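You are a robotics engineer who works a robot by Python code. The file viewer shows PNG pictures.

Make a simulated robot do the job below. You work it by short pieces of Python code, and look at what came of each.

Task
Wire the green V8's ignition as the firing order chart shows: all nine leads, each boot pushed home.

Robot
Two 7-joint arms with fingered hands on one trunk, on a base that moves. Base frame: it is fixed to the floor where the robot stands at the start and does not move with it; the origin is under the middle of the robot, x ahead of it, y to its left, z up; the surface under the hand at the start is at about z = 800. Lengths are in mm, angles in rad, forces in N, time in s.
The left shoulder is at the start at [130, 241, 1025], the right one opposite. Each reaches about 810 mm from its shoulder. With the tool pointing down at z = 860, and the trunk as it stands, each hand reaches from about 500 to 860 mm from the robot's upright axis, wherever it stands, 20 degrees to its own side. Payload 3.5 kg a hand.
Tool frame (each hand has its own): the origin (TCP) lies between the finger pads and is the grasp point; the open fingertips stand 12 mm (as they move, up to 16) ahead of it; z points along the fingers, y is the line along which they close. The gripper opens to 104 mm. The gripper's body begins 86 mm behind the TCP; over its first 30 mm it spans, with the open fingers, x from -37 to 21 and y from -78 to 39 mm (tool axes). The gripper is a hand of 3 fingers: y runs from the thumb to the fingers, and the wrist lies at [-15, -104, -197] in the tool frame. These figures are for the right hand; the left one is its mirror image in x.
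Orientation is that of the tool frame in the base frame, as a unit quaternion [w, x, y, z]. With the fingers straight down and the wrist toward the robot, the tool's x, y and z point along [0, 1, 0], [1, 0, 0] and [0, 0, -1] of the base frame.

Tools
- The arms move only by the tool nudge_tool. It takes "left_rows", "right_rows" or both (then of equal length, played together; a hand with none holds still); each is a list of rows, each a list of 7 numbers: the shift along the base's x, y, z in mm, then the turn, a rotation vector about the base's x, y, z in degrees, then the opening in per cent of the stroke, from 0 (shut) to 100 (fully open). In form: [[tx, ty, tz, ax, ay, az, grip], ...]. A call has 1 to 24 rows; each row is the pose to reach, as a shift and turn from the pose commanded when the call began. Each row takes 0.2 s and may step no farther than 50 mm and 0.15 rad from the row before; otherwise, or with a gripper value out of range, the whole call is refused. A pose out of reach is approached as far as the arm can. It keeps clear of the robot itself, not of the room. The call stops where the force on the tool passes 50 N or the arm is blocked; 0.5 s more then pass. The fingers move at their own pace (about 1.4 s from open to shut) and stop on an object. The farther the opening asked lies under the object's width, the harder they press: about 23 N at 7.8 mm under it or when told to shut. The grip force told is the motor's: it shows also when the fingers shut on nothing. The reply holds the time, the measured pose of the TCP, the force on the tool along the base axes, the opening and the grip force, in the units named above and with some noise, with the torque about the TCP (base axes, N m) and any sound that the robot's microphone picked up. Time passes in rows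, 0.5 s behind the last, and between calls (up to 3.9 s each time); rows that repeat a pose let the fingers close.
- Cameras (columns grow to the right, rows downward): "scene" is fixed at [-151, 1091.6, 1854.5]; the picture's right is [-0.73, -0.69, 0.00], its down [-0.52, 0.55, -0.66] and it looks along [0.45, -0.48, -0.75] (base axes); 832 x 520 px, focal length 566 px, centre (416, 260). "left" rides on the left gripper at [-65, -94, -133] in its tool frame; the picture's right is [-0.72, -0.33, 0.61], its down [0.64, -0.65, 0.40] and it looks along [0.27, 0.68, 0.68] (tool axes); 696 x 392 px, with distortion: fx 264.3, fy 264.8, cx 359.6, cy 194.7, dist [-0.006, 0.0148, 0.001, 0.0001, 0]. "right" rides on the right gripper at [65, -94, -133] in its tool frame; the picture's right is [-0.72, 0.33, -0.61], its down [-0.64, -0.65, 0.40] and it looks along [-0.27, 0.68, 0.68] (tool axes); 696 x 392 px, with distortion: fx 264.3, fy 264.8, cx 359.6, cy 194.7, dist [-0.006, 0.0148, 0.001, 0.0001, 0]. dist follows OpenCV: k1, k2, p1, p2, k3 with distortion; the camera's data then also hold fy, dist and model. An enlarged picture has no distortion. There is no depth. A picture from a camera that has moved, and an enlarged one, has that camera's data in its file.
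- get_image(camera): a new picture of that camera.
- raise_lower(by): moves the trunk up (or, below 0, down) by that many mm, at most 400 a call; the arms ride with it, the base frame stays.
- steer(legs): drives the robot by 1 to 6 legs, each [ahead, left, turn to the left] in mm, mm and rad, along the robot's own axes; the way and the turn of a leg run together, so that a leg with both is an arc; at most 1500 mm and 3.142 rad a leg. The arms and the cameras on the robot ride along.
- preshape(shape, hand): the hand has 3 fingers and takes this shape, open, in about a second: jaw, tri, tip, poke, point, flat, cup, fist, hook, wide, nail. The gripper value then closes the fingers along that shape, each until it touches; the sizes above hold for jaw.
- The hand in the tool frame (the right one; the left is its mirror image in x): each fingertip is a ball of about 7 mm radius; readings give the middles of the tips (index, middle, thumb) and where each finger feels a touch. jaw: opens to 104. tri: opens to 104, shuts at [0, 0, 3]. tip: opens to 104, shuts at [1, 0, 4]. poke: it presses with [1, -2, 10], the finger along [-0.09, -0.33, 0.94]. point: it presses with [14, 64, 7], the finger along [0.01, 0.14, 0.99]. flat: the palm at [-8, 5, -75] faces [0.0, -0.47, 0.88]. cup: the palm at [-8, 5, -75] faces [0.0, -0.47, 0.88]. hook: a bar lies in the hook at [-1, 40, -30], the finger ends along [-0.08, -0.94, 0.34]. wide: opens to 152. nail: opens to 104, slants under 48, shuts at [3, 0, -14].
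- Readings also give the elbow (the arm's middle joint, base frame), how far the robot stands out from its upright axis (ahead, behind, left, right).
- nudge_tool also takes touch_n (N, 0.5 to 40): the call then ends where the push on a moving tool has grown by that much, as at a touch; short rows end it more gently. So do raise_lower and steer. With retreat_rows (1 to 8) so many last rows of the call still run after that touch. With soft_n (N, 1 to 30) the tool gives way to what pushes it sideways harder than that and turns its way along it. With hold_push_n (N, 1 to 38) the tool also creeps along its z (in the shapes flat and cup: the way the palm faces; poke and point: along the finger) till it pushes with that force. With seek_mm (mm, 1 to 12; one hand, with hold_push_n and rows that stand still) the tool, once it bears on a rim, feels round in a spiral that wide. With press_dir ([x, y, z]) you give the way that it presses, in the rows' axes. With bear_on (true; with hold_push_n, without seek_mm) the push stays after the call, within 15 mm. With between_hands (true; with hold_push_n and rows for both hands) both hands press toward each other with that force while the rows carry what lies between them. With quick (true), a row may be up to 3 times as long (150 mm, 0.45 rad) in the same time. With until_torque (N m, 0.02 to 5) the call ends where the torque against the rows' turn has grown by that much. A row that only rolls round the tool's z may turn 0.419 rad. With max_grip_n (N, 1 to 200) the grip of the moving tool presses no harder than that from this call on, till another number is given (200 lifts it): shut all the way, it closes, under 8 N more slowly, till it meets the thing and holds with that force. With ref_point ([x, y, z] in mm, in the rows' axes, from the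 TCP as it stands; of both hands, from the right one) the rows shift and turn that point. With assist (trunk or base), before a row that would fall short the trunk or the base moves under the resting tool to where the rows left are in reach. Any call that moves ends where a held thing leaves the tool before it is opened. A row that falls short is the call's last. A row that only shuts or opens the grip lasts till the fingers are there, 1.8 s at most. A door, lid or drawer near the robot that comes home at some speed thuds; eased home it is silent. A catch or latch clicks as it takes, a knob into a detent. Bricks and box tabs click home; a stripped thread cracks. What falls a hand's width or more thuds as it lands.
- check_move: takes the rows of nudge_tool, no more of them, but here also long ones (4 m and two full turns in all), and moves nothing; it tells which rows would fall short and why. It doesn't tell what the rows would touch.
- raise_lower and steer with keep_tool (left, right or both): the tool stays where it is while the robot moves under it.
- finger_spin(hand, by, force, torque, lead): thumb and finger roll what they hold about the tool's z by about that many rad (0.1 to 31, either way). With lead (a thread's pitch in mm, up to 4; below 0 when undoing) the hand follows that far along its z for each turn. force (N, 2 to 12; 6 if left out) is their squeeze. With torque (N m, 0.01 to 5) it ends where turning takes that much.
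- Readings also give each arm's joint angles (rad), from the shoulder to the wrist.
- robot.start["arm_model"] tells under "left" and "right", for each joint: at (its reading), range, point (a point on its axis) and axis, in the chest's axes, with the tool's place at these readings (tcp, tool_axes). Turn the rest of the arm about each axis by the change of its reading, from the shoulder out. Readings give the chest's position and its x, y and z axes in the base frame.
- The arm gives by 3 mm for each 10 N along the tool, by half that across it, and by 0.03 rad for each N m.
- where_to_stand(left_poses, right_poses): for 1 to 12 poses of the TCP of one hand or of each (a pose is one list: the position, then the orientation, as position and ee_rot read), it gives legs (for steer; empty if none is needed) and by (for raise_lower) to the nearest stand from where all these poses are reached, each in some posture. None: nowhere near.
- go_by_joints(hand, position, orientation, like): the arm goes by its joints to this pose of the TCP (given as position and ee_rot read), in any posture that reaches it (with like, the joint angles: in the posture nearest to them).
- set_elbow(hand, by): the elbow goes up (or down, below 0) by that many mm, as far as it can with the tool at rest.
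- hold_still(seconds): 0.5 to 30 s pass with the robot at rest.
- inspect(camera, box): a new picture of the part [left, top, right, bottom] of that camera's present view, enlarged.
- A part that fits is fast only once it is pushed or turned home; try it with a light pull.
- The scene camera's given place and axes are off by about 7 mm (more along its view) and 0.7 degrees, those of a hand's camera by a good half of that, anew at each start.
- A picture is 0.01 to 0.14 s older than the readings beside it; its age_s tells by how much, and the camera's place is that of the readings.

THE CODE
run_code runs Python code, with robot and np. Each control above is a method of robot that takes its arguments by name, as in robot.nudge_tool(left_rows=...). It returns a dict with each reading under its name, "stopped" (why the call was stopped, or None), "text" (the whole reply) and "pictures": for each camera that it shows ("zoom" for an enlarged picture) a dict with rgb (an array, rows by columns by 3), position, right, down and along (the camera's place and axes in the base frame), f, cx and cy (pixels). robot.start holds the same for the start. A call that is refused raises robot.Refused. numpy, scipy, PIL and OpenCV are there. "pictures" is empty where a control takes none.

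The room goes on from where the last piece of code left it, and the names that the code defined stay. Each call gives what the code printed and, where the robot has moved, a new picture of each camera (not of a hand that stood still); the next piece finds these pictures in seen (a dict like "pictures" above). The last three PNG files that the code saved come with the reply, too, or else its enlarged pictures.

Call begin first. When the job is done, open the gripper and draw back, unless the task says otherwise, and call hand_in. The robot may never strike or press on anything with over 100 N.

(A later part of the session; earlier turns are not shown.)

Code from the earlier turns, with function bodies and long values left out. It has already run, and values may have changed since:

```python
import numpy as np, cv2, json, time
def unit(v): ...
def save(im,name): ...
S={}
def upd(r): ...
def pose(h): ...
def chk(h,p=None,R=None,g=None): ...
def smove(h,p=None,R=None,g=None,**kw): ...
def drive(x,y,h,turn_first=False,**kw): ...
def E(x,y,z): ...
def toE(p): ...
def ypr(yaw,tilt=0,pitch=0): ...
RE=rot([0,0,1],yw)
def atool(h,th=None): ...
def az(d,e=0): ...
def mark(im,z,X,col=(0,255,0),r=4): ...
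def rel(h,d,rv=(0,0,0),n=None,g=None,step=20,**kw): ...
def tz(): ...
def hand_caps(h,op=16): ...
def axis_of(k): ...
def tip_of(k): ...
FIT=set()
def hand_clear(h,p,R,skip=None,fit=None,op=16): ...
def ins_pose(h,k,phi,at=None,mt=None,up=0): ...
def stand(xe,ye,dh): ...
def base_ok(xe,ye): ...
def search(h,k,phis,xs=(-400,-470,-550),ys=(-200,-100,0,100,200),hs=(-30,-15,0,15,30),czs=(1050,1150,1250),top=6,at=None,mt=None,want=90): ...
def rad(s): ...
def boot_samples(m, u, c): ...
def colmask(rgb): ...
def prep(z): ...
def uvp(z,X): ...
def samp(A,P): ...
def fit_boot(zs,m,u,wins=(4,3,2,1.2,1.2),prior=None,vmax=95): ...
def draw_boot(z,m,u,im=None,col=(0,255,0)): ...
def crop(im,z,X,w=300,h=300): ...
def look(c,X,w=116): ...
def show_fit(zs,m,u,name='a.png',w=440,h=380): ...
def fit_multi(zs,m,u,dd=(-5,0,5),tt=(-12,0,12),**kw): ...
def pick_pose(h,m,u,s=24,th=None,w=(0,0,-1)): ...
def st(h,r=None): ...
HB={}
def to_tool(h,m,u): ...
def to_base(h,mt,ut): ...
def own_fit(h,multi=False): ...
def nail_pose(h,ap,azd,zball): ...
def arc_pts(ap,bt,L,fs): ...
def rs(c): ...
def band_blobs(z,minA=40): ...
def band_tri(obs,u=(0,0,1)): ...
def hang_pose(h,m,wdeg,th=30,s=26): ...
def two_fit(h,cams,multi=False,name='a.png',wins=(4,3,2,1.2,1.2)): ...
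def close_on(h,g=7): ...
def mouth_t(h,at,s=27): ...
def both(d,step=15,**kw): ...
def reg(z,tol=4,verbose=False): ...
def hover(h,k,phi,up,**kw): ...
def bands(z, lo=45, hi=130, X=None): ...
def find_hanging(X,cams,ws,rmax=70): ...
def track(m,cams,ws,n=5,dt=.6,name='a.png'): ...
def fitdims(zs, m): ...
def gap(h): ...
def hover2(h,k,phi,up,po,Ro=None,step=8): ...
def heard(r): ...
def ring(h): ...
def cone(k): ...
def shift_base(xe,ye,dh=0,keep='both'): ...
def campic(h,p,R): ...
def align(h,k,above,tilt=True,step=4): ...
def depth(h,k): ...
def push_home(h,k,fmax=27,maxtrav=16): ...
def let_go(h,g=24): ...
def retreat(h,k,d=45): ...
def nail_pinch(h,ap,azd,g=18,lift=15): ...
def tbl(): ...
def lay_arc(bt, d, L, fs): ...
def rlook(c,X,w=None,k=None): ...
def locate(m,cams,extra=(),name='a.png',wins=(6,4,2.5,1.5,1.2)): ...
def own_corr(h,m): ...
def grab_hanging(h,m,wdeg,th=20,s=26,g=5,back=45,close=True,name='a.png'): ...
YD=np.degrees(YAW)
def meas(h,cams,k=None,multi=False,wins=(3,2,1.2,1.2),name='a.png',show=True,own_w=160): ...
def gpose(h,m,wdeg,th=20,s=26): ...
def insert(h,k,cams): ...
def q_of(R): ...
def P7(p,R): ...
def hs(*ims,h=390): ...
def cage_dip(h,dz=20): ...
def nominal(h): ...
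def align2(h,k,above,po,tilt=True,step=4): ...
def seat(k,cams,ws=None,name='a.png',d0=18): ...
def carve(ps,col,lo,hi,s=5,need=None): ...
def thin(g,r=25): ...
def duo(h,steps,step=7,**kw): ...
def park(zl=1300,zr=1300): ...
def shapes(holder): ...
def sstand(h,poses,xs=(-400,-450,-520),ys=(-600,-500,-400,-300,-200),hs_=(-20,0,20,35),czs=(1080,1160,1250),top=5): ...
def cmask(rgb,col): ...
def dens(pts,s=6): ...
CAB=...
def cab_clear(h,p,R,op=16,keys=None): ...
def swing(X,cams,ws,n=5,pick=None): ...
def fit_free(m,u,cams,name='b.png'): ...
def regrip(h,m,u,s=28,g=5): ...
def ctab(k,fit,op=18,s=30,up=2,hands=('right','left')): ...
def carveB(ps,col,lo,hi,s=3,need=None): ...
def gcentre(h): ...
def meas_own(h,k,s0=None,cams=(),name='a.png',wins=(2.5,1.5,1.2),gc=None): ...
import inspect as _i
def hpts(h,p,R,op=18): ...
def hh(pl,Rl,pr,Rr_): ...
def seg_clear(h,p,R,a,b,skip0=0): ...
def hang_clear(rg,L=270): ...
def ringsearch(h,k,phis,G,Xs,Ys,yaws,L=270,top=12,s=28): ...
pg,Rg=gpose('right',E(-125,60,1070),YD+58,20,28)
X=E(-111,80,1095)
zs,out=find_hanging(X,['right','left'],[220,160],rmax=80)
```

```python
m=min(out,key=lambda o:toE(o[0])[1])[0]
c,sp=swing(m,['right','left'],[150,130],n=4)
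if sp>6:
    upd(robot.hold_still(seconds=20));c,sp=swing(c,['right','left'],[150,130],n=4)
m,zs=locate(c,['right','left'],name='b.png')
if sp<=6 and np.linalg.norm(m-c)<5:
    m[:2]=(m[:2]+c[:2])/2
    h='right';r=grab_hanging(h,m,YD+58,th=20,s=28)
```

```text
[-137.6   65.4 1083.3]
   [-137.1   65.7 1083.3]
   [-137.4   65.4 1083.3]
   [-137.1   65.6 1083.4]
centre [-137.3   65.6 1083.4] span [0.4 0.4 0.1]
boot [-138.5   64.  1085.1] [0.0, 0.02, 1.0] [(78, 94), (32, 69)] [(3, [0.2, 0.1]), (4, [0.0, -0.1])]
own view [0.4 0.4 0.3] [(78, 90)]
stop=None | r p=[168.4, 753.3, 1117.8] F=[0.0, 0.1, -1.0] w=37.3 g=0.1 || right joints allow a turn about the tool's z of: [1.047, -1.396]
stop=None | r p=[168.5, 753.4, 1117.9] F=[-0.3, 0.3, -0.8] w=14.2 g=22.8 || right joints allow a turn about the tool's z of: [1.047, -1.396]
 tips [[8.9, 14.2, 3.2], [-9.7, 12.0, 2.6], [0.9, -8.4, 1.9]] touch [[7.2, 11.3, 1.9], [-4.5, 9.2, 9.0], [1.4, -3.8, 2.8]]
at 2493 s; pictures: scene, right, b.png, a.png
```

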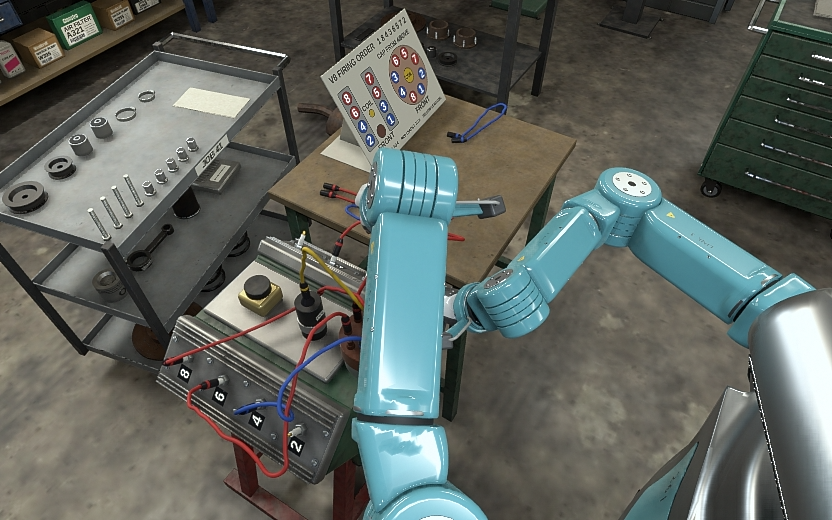

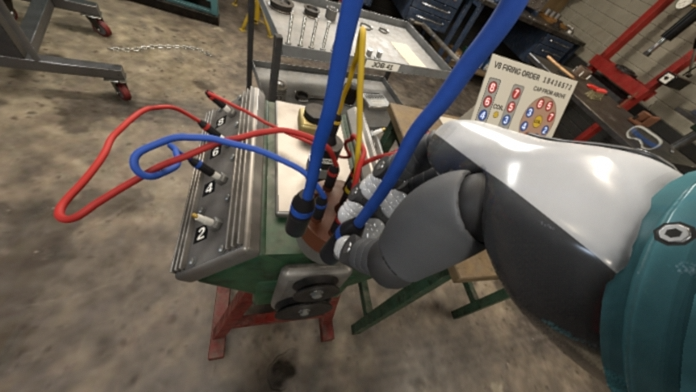

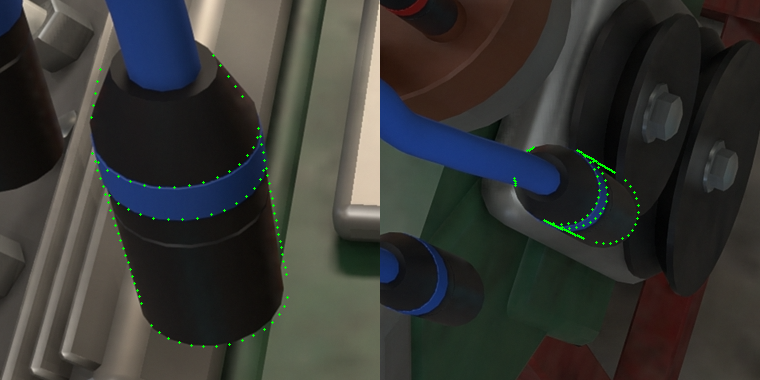

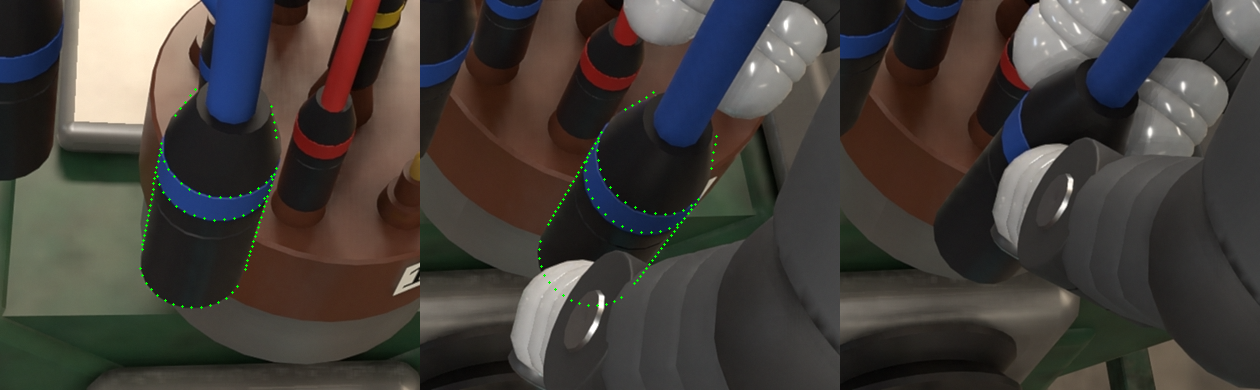

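```python
k='c1';print(toE(tip_of(k)))
r=duo(h,[((-128,55,1084),(-105,90,1315)),((-100,20,1070),(-85,115,1275)),((-42,-16,1040),(-64,130,1210))],step=8)
if r:
    r=hover2(h,k,58,24,E(-64,128,1168)-ypr(-50)@[0,0,-20],ypr(-50),step=6)
    upd(robot.hold_still(seconds=1))
    zs=meas(h,['right','left'],k,multi=True)
```

```text
[-39.8 -16.5 974.1]
gap 192 [0.2, 1.0, -0.3] [-0.8, 0.3, -0.7] w 13.7 16.1
gap 186 [1.4, 0.2, -0.3] [-0.1, 0.4, 0.2] w 13.6 15.8
gap 195 [0.4, -0.1, 0.0] [-0.3, 0.3, -0.2] w 13.6 16.3
stop=None | l p=[227.2, 831.3, 1148.6] F=[1.1, 0.5, -0.2] w=0.3 g=7.6 | r p=[278.8, 695.1, 1029.1] F=[-0.5, 0.3, 0.6] w=12.9 g=17.3 || left joints allow a turn about the tool's z of: [0.698, -1.92] / right joints allow a turn about the tool's z of: [1.571, -1.047]
gap 192
 in hand: mouth [-5.1  0.1 27.9] s26 [ 3.2 -0.9  3.3] a [-0.32, 0.04, 0.95] [(22, 44), (17, 34)] [(2, [1.5, 0.0]), (2, [2.2, 0.5])] w 10.7 g 14.4
 to c1 : above tip 26.6 lateral(E) [-0.4  4.6  0. ] tilt 2.1
at 2507 s; pictures: scene, right, left, a.png
```

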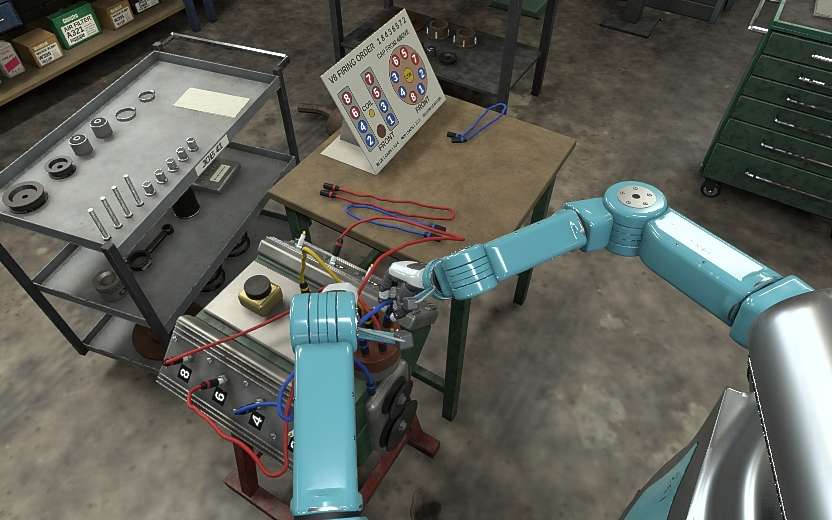

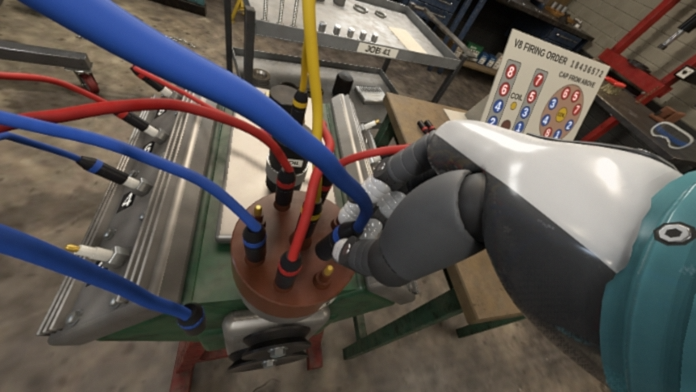

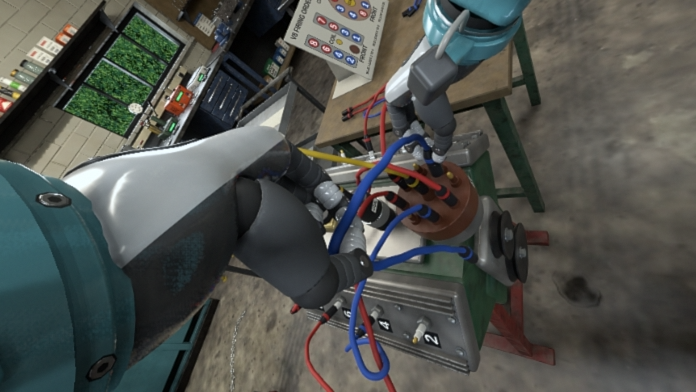

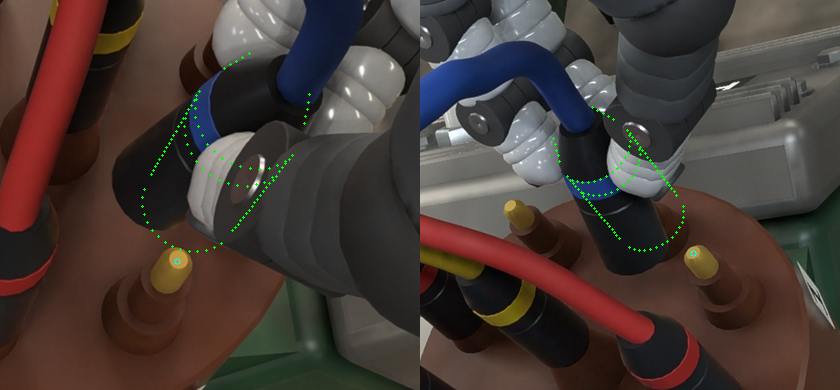

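```python
p,R=pose(h);zs=[rlook(c,p-[0,0,15],160 if c==h else None) for c in ('right','left')]
res=[]
for ax in (-10,10,25):
  for ay in (-15,0,15):
    for s in (27,33):
        at=unit(np.array([np.sin(np.radians(ax)),np.sin(np.radians(ay)),1.]));m,u=to_base(h,np.array([2,1,3.])+at*s,-at)
        m2,u2,info=fit_boot(zs,m,u,wins=(4,2.5,1.5,1.2));res.append((sum(a for a,b in info),m2,u2,info))
res.sort(key=lambda t:-t[0]);sc,m2,u2,info=res[0];mt,ut=to_tool(h,m2,u2);print(info,mt.round(1),(-ut).round(2),toE(m2).round(1),(u2@RE).round(2))
print('axis at grip level',(mt+ut*(mt[2]-3)/-ut[2]).round(1),'s',round((mt[2]-3)/-ut[2],1),S['right_fingertips'],S['right_grip_width'],S['right_grip_force'])
show_fit(zs,m2,u2,'a.png',w=420)
```

```text
[(56, 62), (61, 66)] [-4.5  4.6 36.3] [-0.2 -0.   1. ] [-34.6 -11.3 993. ] [-0.1 -0.1  1. ]
axis at grip level [1.5 5.2 3. ] s 33.9 [[7.7, 13.4, 4.8], [-9.1, 10.4, 3.7], [-0.2, -10.5, 1.7]] 10.7 14.4
at 2512 s; pictures: a.png
```

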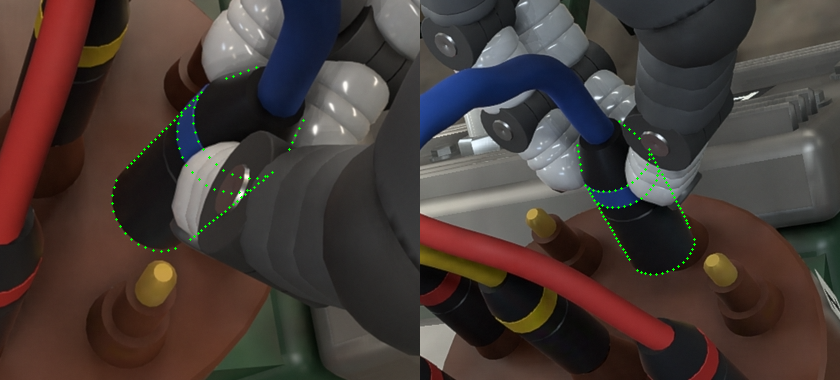

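```python
HB[h]=(mt,ut)
po=pose('left')[0]+[0,0,-8]
align2(h,k,7,po);print('gap',gap(h))
zs=meas(h,['right','left'],k,multi=True,wins=(4,2.5,1.5,1.2))
```

```text
gap 198.2929618827921
 in hand: mouth [-4.   7.7 42.5] s26 [ 0.9  8.  16.9] a [-0.19, -0.01, 0.98] [(57, 67), (56, 65)] [(1, [-0.1, 0.4]), (2, [-0.0, 1.6])] w 10.6 g 16.5
 to c1 : above tip 1.5 lateral(E) [ 3.8 -1.3  0. ] tilt 0.6
at 2518 s; pictures: scene, right, left, a.png
```

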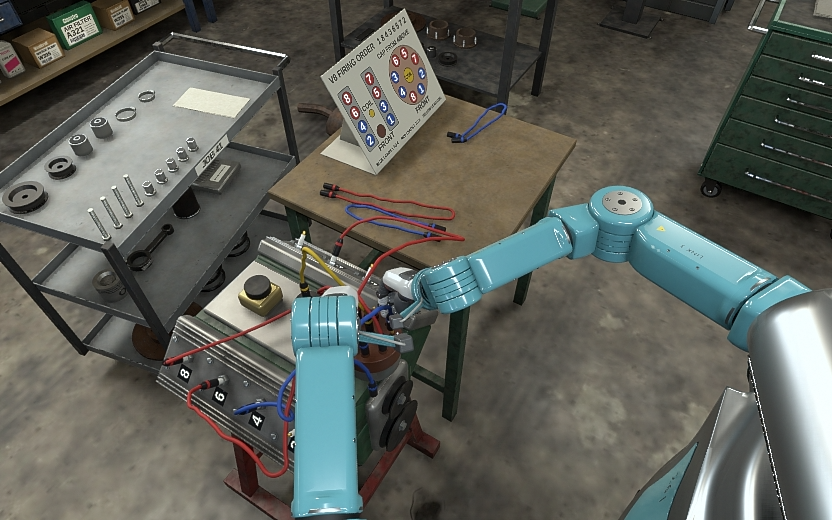

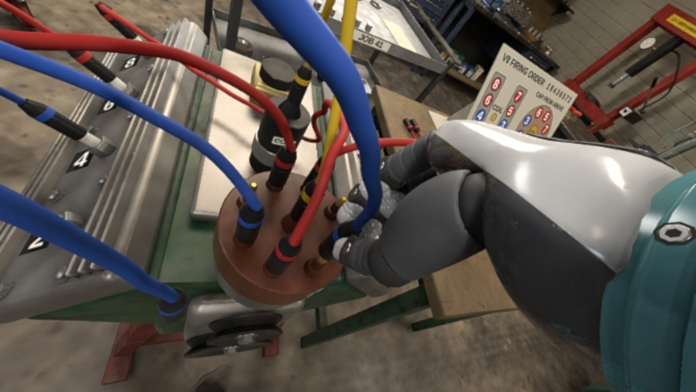

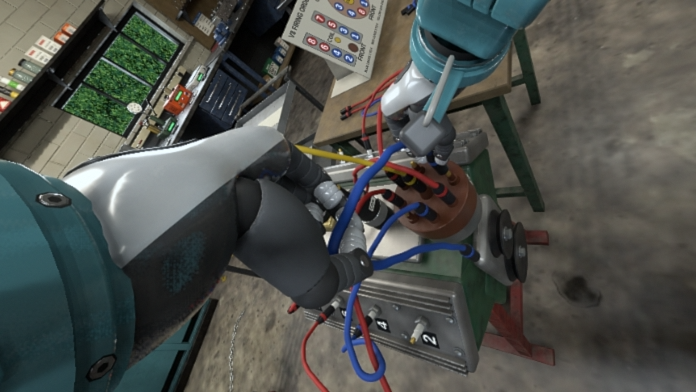

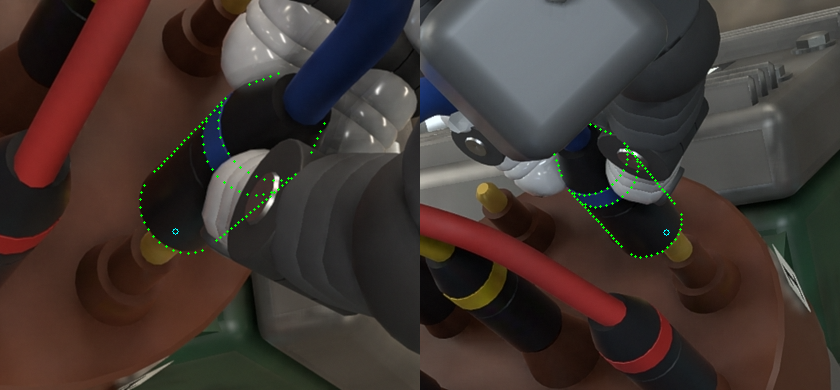

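```python
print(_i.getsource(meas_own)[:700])
meas_own(h,k,s0=32)
meas_own(h,k,s0=32,cams=('left',))
```

```text
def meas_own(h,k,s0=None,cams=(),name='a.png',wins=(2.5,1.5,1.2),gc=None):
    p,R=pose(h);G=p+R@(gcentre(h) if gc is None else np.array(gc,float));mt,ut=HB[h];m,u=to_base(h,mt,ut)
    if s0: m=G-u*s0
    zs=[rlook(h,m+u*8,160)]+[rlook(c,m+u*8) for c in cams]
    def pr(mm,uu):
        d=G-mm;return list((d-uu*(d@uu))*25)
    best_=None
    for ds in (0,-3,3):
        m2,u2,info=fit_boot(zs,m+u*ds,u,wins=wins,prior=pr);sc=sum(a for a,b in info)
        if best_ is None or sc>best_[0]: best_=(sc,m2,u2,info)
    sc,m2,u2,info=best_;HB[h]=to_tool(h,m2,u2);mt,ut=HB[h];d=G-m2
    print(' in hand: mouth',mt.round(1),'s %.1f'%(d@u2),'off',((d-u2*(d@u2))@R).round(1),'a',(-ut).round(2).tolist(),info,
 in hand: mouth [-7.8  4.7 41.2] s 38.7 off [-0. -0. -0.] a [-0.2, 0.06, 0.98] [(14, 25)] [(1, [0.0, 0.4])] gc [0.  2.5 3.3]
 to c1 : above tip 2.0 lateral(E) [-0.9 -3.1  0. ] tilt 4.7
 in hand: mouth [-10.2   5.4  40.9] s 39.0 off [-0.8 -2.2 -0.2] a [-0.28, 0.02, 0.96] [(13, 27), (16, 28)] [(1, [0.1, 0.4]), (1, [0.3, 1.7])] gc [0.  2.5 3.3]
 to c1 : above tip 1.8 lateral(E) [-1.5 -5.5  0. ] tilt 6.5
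at 2518 s; pictures: a.png
```

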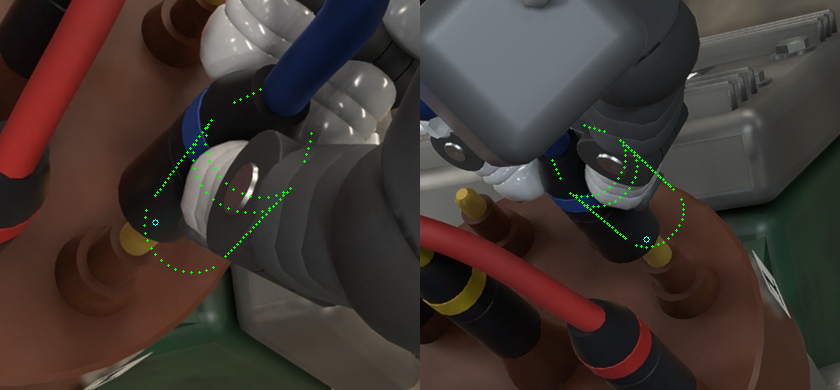

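```python
HB[h]=(np.array([-4,7.7,42.5]),-unit(np.array([-.19,-.01,.98])))
print(S['right_fingertips'],S['right_touch'],S['right_grip_width'])
m,u=to_base(h,*HB[h]);z=rlook('scene',m+u*12,60);print(z['reg'])
im=draw_boot(z,m,u);mark(im,z,tip_of(k),(0,255,255),3);save(im,'a.png')
```

```text
[[9.8, 14.3, 4.3], [-9.1, 10.4, 3.7], [-0.3, -9.3, 2.6]] [[6.4, 9.6, 1.8], [-3.2, 7.2, 3.9], [1.5, -4.0, 1.8]] 10.6
None
at 2518 s; pictures: a.png
```

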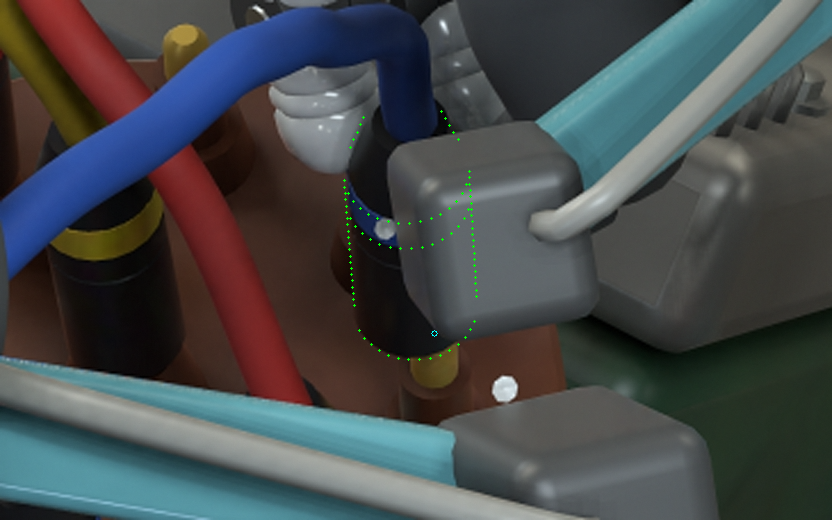

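```python
HB[h]=(np.array([-2.5,3.4,34.8]),-unit(np.array([-.17,0,.98])))
meas_own(h,k,cams=('left',),gc=(2.7,3.6,2.5),wins=(3,2,1.5,1.2))
```

```text
in hand: mouth [-3.5  6.6 40.9] s 38.9 off [-1.3 -3.7 -0.3] a [-0.19, -0.02, 0.98] [(54, 66), (51, 65)] [(1, [-0.1, 0.5]), (2, [-0.1, 1.6])] gc [0.  2.5 3.3]
 to c1 : above tip 3.0 lateral(E) [ 2.9 -0.5  0. ] tilt 0.8
at 2518 s; pictures: a.png
```

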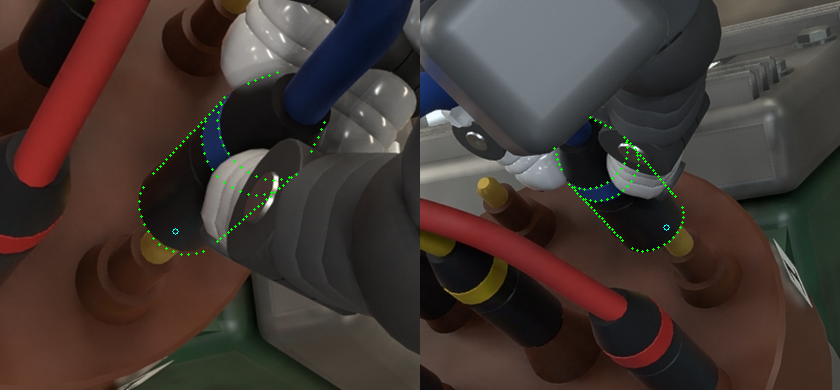

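```python
HB[h]=(np.array([-3,5.2,38.2]),-unit(np.array([-.19,-.01,.98])))
po=pose('left')[0]+[0,0,-8]
align2(h,k,4,po,tilt=False)
a=axis_of(k);d=depth(h,k)
r=rel(h,a*(17-d),step=2,touch_n=3,quiet=True);print('stop at',depth(h,k),r['stopped'] is not None,S['right_contact_force'],S['right_grip_width'],gap(h))
zs=meas(h,['right','left'],k,multi=True,wins=(3,2,1.5,1.2))
```

```text
stop=stopped in row 11 (right hand): the force on the tool changed by as much as was asked; the commanded pose now lies on the row's line, as far along as the tool got | r p=[274.8, 695.2, 999.5] F=[0.5, 0.6, 0.5] w=9.3 g=16.7 || right joints allow a turn about the tool's z of: [0.873, -1.047] / stopped in row 11 (right hand): the force on the tool changed by as much as was asked; the commanded pose now lies on the row's line, as far along as the tool got
stop at 12.633980151693777 True [0.5, 0.6, 0.5] 9.3 204.01545615809616
 in hand: mouth [-8.7 12.  47.9] s26 [-3.8 12.8 22.4] a [-0.19, -0.03, 0.98] [(54, 65), (28, 51)] [None, None] w 9.3 g 16.7
 to c1 : above tip -23.0 lateral(E) [ 4.3 -5.5  0. ] tilt 0.8
at 2522 s; pictures: scene, right, left, a.png
```

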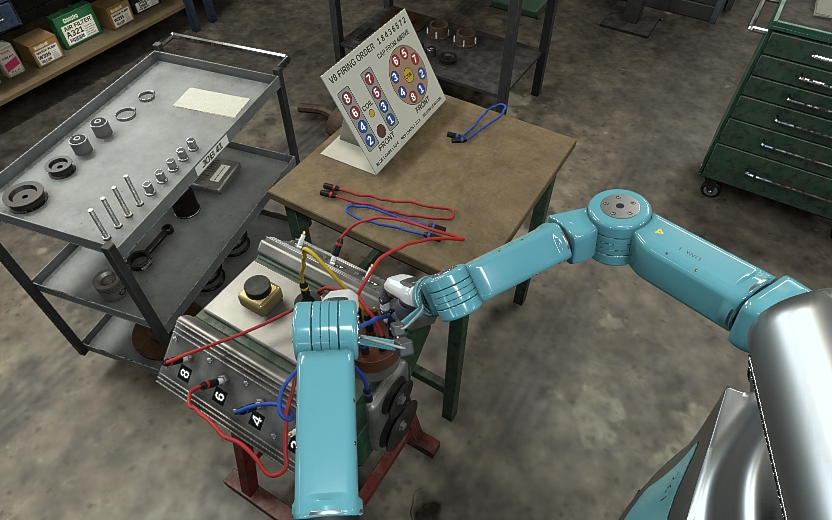

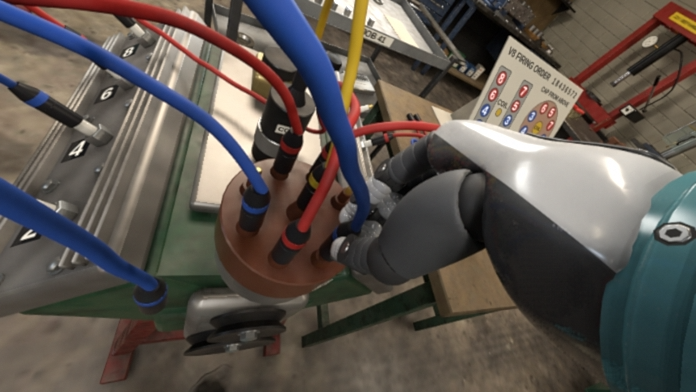

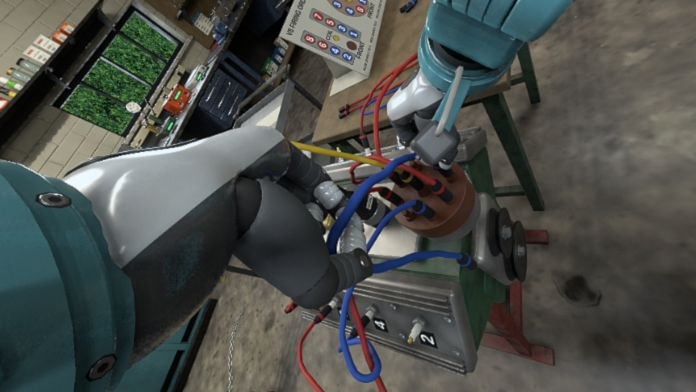

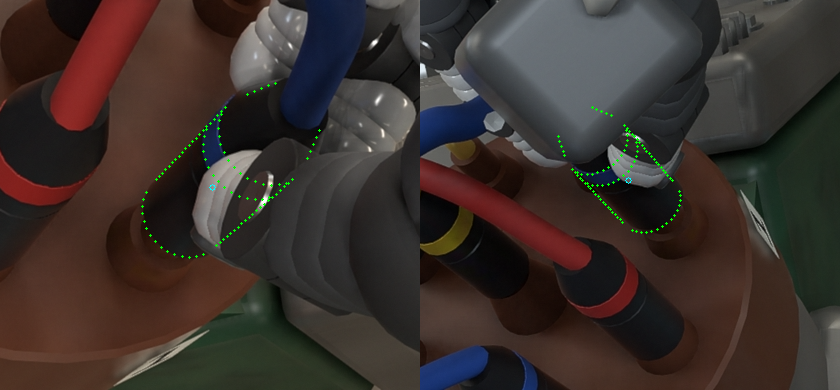

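```python
HB[h]=(np.array([-3,5.2,37.2]),-unit(np.array([-.19,-.01,.98])))
rel('left',[0,-3,-10],step=5,quiet=True)
ok=push_home(h,k)
ims=[cv2.resize(look(c,tip_of(k),100 if c=='scene' else 140)['rgb'],(560,330)) for c in ('right','left')];save(np.hstack(ims),'a.png')
```

```text
depth~12.0 F=3.3 side=1.5 w=7.6 g=22 
  depth~13.8 F=4.2 side=2.2 w=7.7 g=22 
  depth~14.3 F=7.6 side=1.5 w=7.7 g=22 
  depth~16.8 F=12.9 side=2.5 w=7.8 g=21 
  depth~17.6 F=13.1 side=1.5 w=7.9 g=22 
  depth~20.6 F=11.5 side=3.0 w=8.0 g=22 ['heard: snap']
  depth~21.5 F=12.0 side=2.4 w=7.2 g=21 
  depth~21.9 F=16.4 side=4.0 w=7.3 g=22 
  snapped True F after easing [-2.6, -2.1, 7.7]
at 2531 s; pictures: scene, right, left, a.png
```

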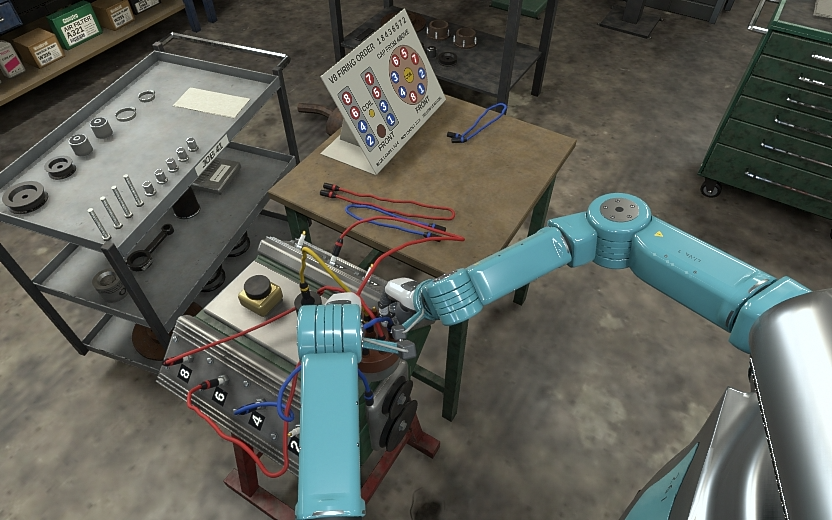

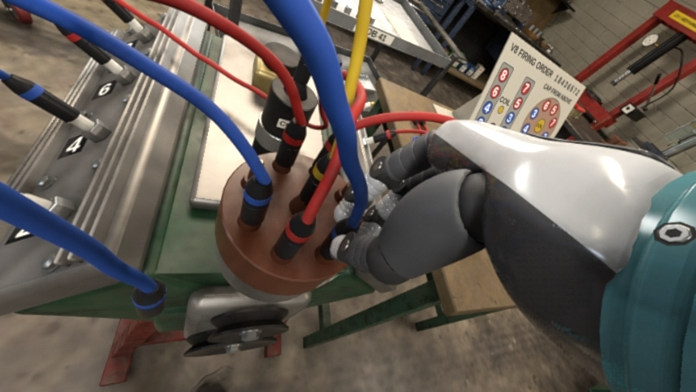

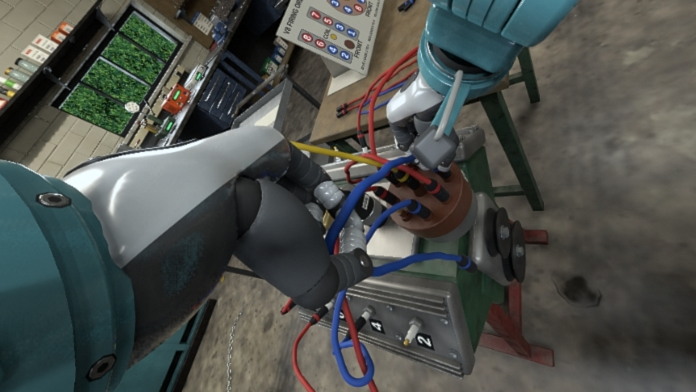

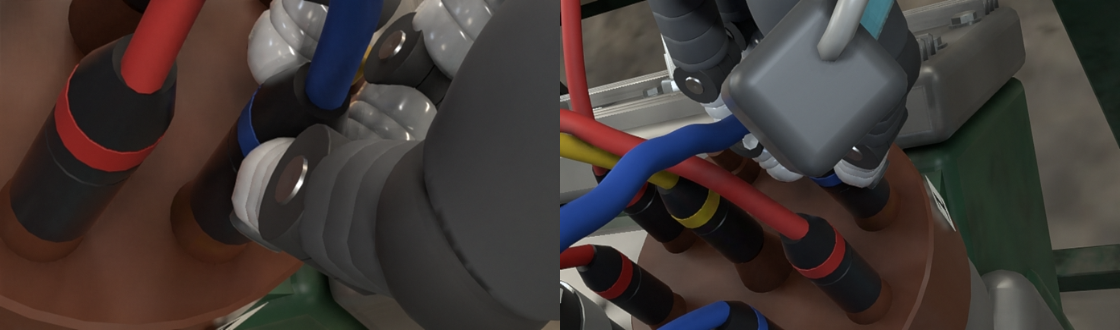

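```python
rel(h,[0,0,2],step=1,quiet=True)
let_go(h,22);FIT.add('c1')
r=retreat(h,k,45)
r=rel(h,az(YD+58)*-70+[0,0,30],step=12,quiet=True)
m2,u2=seat(k,['right','left','scene'],{'scene':60})
at=atool(h,np.radians(20));mt=np.array([0,1,3.])+at*28
for phi in (-120,-100,-80,-60,-40,-20,0,20):
    p,R=ins_pose(h,'p1',phi,at,mt,2);print(phi,'x',(R[:,0]@RE).round(2),'y',(R[:,1]@RE).round(2),'wrist',toE(p+R@[-15,-104,-197]).round(),'cam',toE(p+R@[65,-94,-133]).round(),hand_clear(h,p,R,'p1'),cab_clear(h,p,R),cab_clear(h,*ins_pose(h,'p1',phi,at,mt,50)))
print([toE(c).round().tolist() for c in CAB['5'][::8]])
```

```text
c1 depth 20.2 lateral [ 0.5 -0.4  0. ] tilt 2.9 [(83, 92), (73, 96), (76, 93)]
-120 x [-0.5  0.3  0.8] y [0.9 0.3 0.3] wrist [  -4. -436.  896.] cam [ -44. -350.  936.] (38.2, 'table') (24, '5', [-5, 15, -100]) (5, '5', [11, 32, -60])
-100 x [-0.2  0.4  0.9] y [1.  0.1 0.1] wrist [ -43. -419.  913.] cam [ -50. -327.  959.] (40.3, 'cover-1') (28, '5', [65, -94, -140]) (16, '5', [11, 32, -54])
-80 x [0.2 0.4 0.9] y [ 1.  -0.1 -0.1] wrist [ -72. -393.  939.] cam [ -45. -303.  982.] (40.3, 'cover-1') (16, '5', [65, -94, -140]) (22, '5', [0, -33, -61])
-60 x [0.5 0.3 0.8] y [ 0.9 -0.3 -0.3] wrist [ -87. -362.  970.] cam [ -29. -283. 1003.] (35.4, 'table') (3, '5', [65, -94, -140]) (10, '5', [0, -32, -69])
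-40 x [0.7 0.2 0.7] y [ 0.6 -0.5 -0.5] wrist [ -85. -329. 1003.] cam [  -4. -267. 1019.] (31.3, 'table') (-10, '5', [-15, -65, -145]) (-3, '5', [0, -32, -69])
-20 x [ 0.9 -0.   0.5] y [ 0.3 -0.7 -0.7] wrist [ -68. -298. 1034.] cam [  27. -258. 1027.] (32.9, 'table') (-25, '5', [-15, -65, -145]) (-14, '5', [0, -30, -78])
0 x [ 0.9 -0.2  0.2] y [ 0.  -0.7 -0.7] wrist [ -37. -274. 1058.] cam [  60. -258. 1028.] (40.2, 'table') (-42, '5', [-15, -65, -145]) (-5, '5', [0, -30, -78])
20 x [ 0.9 -0.5  0. ] y [-0.3 -0.7 -0.7] wrist [   4. -259. 1073.] cam [  92. -266. 1020.] (40.3, 'cover-1') (-25, '5', [-15, -65, -145]) (-3, '5', [-6, 0, -108])
[[40.0, -16.0, 1000.0], [36.0, -50.0, 1034.0], [31.0, -100.0, 1051.0], [21.0, -148.0, 1044.0], [7.0, -193.0, 1026.0], [-11.0, -235.0, 1005.0], [-16.0, -271.0, 979.0], [11.0, -291.0, 955.0], [61.0, -287.0, 952.0], [110.0, -282.0, 952.0], [156.0, -276.0, 938.0], [196.0, -263.0, 917.0], [230.0, -244.0, 886.0]]
at 2538 s; pictures: scene, right, a.png
```

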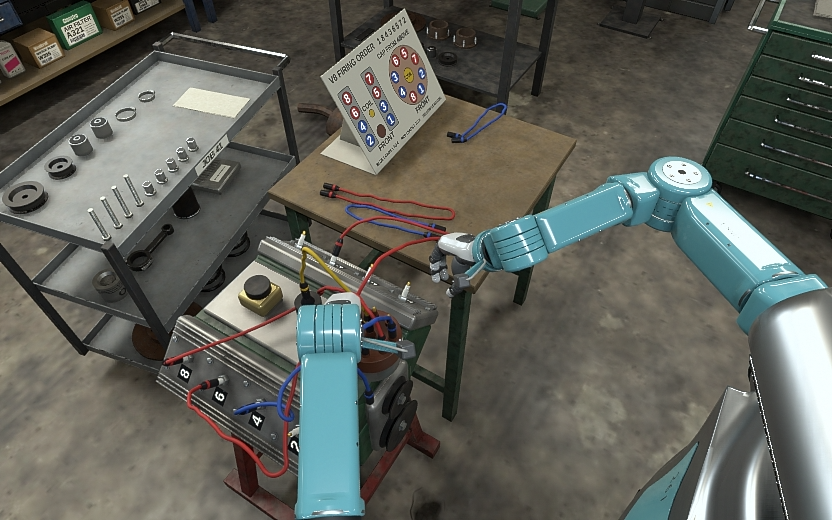

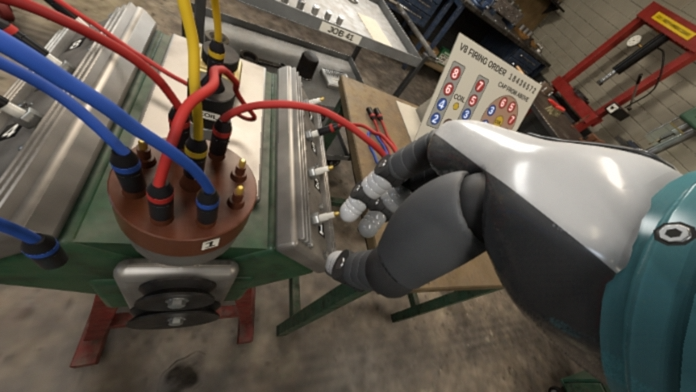

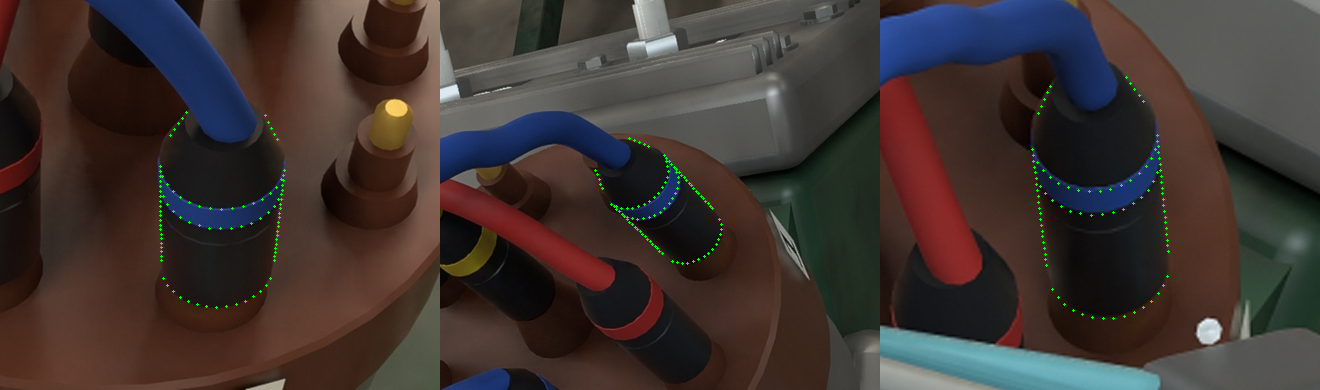

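```python
smove('right',E(-130,-190,1080),None,step=20,quiet=True)
r=shift_base(-730,40,0,keep='both')
def ringto(hh_,q,yw,**kw):
    Ro=ypr(yw);return smove(hh_,E(*q)-Ro@[0,0,-20],Ro,**{'step':7,'astep':3,'quiet':True,'touch_n':3,**kw})
for q,yw in (((-120,100,1135),-30),((-165,60,1125),-10),((-190,25,1112),8)):
    r=ringto('left',q,yw)
    print(toE(ring('left')).round(),round(np.linalg.norm(ring('left')-cone('c1'))),S['left_contact_force'],r and r['stopped'])
    if r is None or r['stopped']: break
pg,Rg=gpose('right',E(-165,20,855),YD+85,20,28)
print(chk('right',pg-az(YD+85)*120+[0,0,30],Rg)[1][:200]);print(chk('right',pg,Rg)[1][:200]);print(hh(*pose('left'),pg,Rg))
```

```text
stop=None | l p=[228.3, 827.0, 1122.8] F=[-1.0, -0.5, 0.6] w=0.3 g=8.0 | r p=[232.3, 506.6, 1080.7] F=[-0.8, 0.8, 0.2] w=24.4 g=0.0
base E [-734.2   35.2] -0.3
[-121.  100. 1133.] 195 [0.1, -0.9, -0.5] None
[-164.   61. 1126.] 193 [-0.1, 0.2, -0.5] None
[-192.   26. 1113.] 195 [0.4, 1.1, 0.6] None
every row is in reach
right fingertips at the last pose, as now bent (base frame): [[182.0, 595.0, 915.0], [186.0, 578.0, 910.0], [147.0, 581.0, 913.0]]
every row is in reach
right fingertips at the last pose, as now bent (base frame): [[167.0, 714.0, 885.0], [170.0, 697.0, 880.0], [131.0, 700.0, 883.0]]
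36.14837469366644
at 2552 s; pictures: scene, right, left
```

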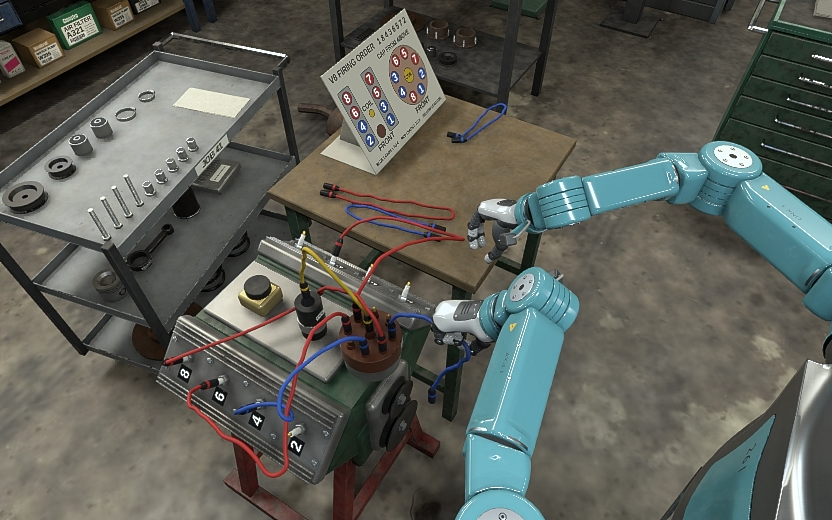

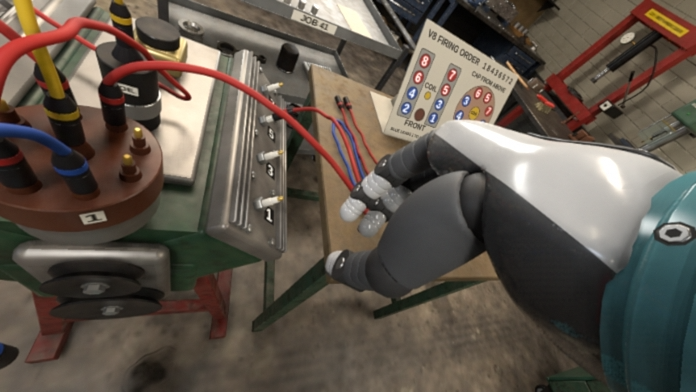

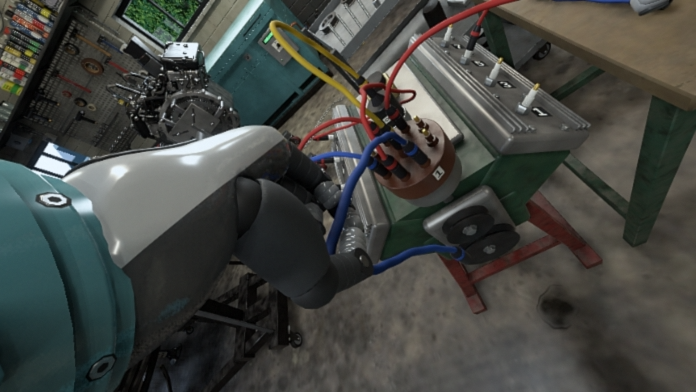

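```python
smove('right',E(-175,-150,1000),Rg,g=36,step=20,quiet=True)
smove('right',pg-az(YD+85)*120+[0,0,30],Rg,step=20,quiet=True)
upd(robot.hold_still(seconds=15))
X=E(-160,25,890)
zs,out=find_hanging(X,['right','scene'],[220,90],rmax=70)
for m,e in out: print(toE(m).round(1),round(e,2))
save(hs(*[z['rgb'] for z in zs]),'a.png')
```

```text
[-145.2   17.2  855.1] 1.01
at 2573 s; pictures: scene, right, a.png
```

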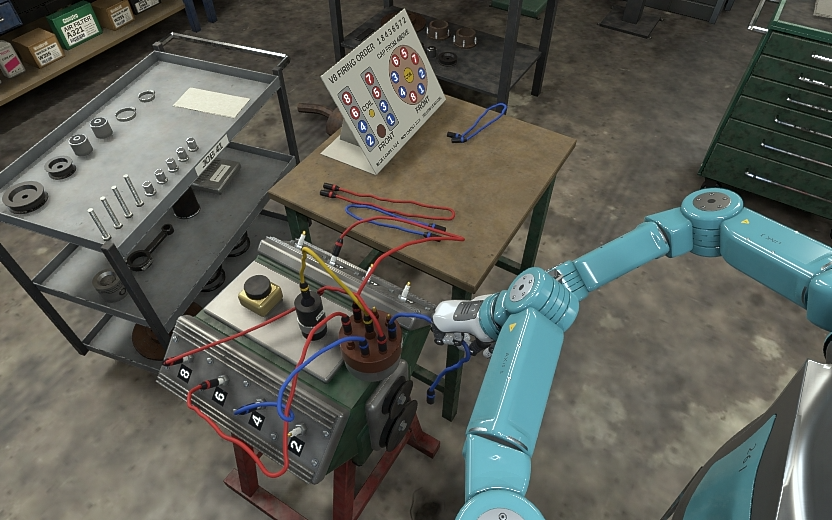

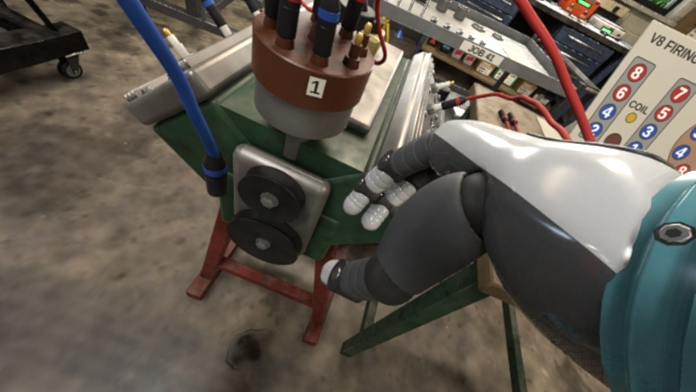

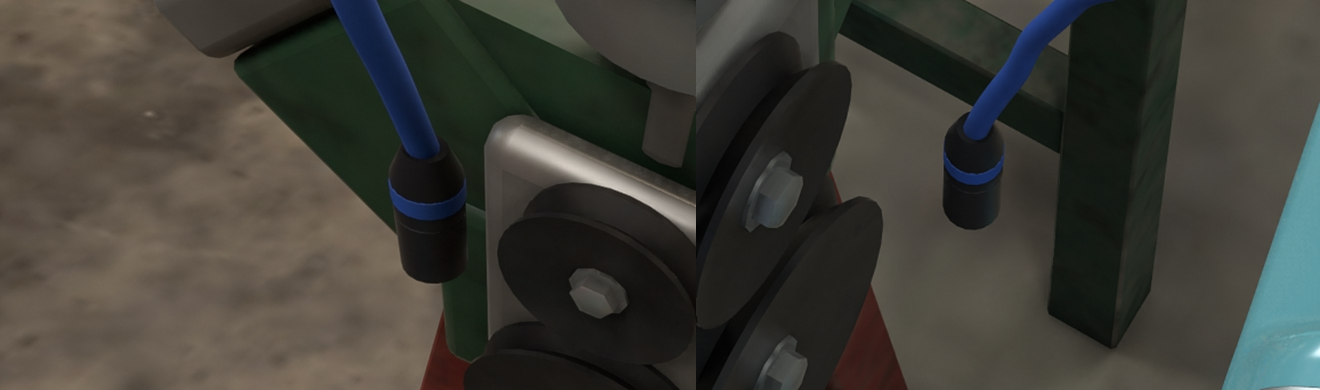

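```python
c,sp=swing(out[0][0],['right','scene'],[150,60],n=4)
m,zs=locate(c,['right','scene'],name='b.png')
pg,Rg=gpose('right',m,YD+88,20,27);print(hand_clear('right',pg,Rg,None,op=37),hh(*pose('left'),pg,Rg))
if sp<=6 and np.linalg.norm(m-c)<5:
    r=grab_hanging('right',m,YD+88,th=20,s=27)
```

```text
[-144.2   16.4  854.2]
   [-145.1   17.2  854.9]
   [-144.4   16.6  854.5]
   [-145.2   17.1  855.1]
centre [-144.7   16.8  854.7] span [1.1 0.6 0.8]
boot [-143.2   15.9  853. ] [0.0, -0.01, 1.0] [(72, 87), (66, 89)] [None, None]
(26.3, 'cap') 20.940538243952098
own view [0.4 0.1 0.3] [(68, 78)]
stop=None | r p=[172.2, 703.9, 881.9] F=[1.1, -0.7, -0.3] w=37.2 g=0.1 || right joints allow a turn about the tool's z of: [0.524, -0.524]
stop=None | r p=[172.2, 702.9, 881.4] F=[1.0, -0.5, 0.0] w=14.1 g=23.0 || right joints allow a turn about the tool's z of: [0.524, -0.524]
 tips [[9.4, 12.2, 2.4], [-10.6, 11.8, 3.2], [0.4, -8.4, 1.2]] touch [[6.2, 8.5, 1.7], [-6.2, 8.9, 6.3], [0.0, -4.1, 1.1]]
at 2584 s; pictures: scene, right, b.png, a.png
```

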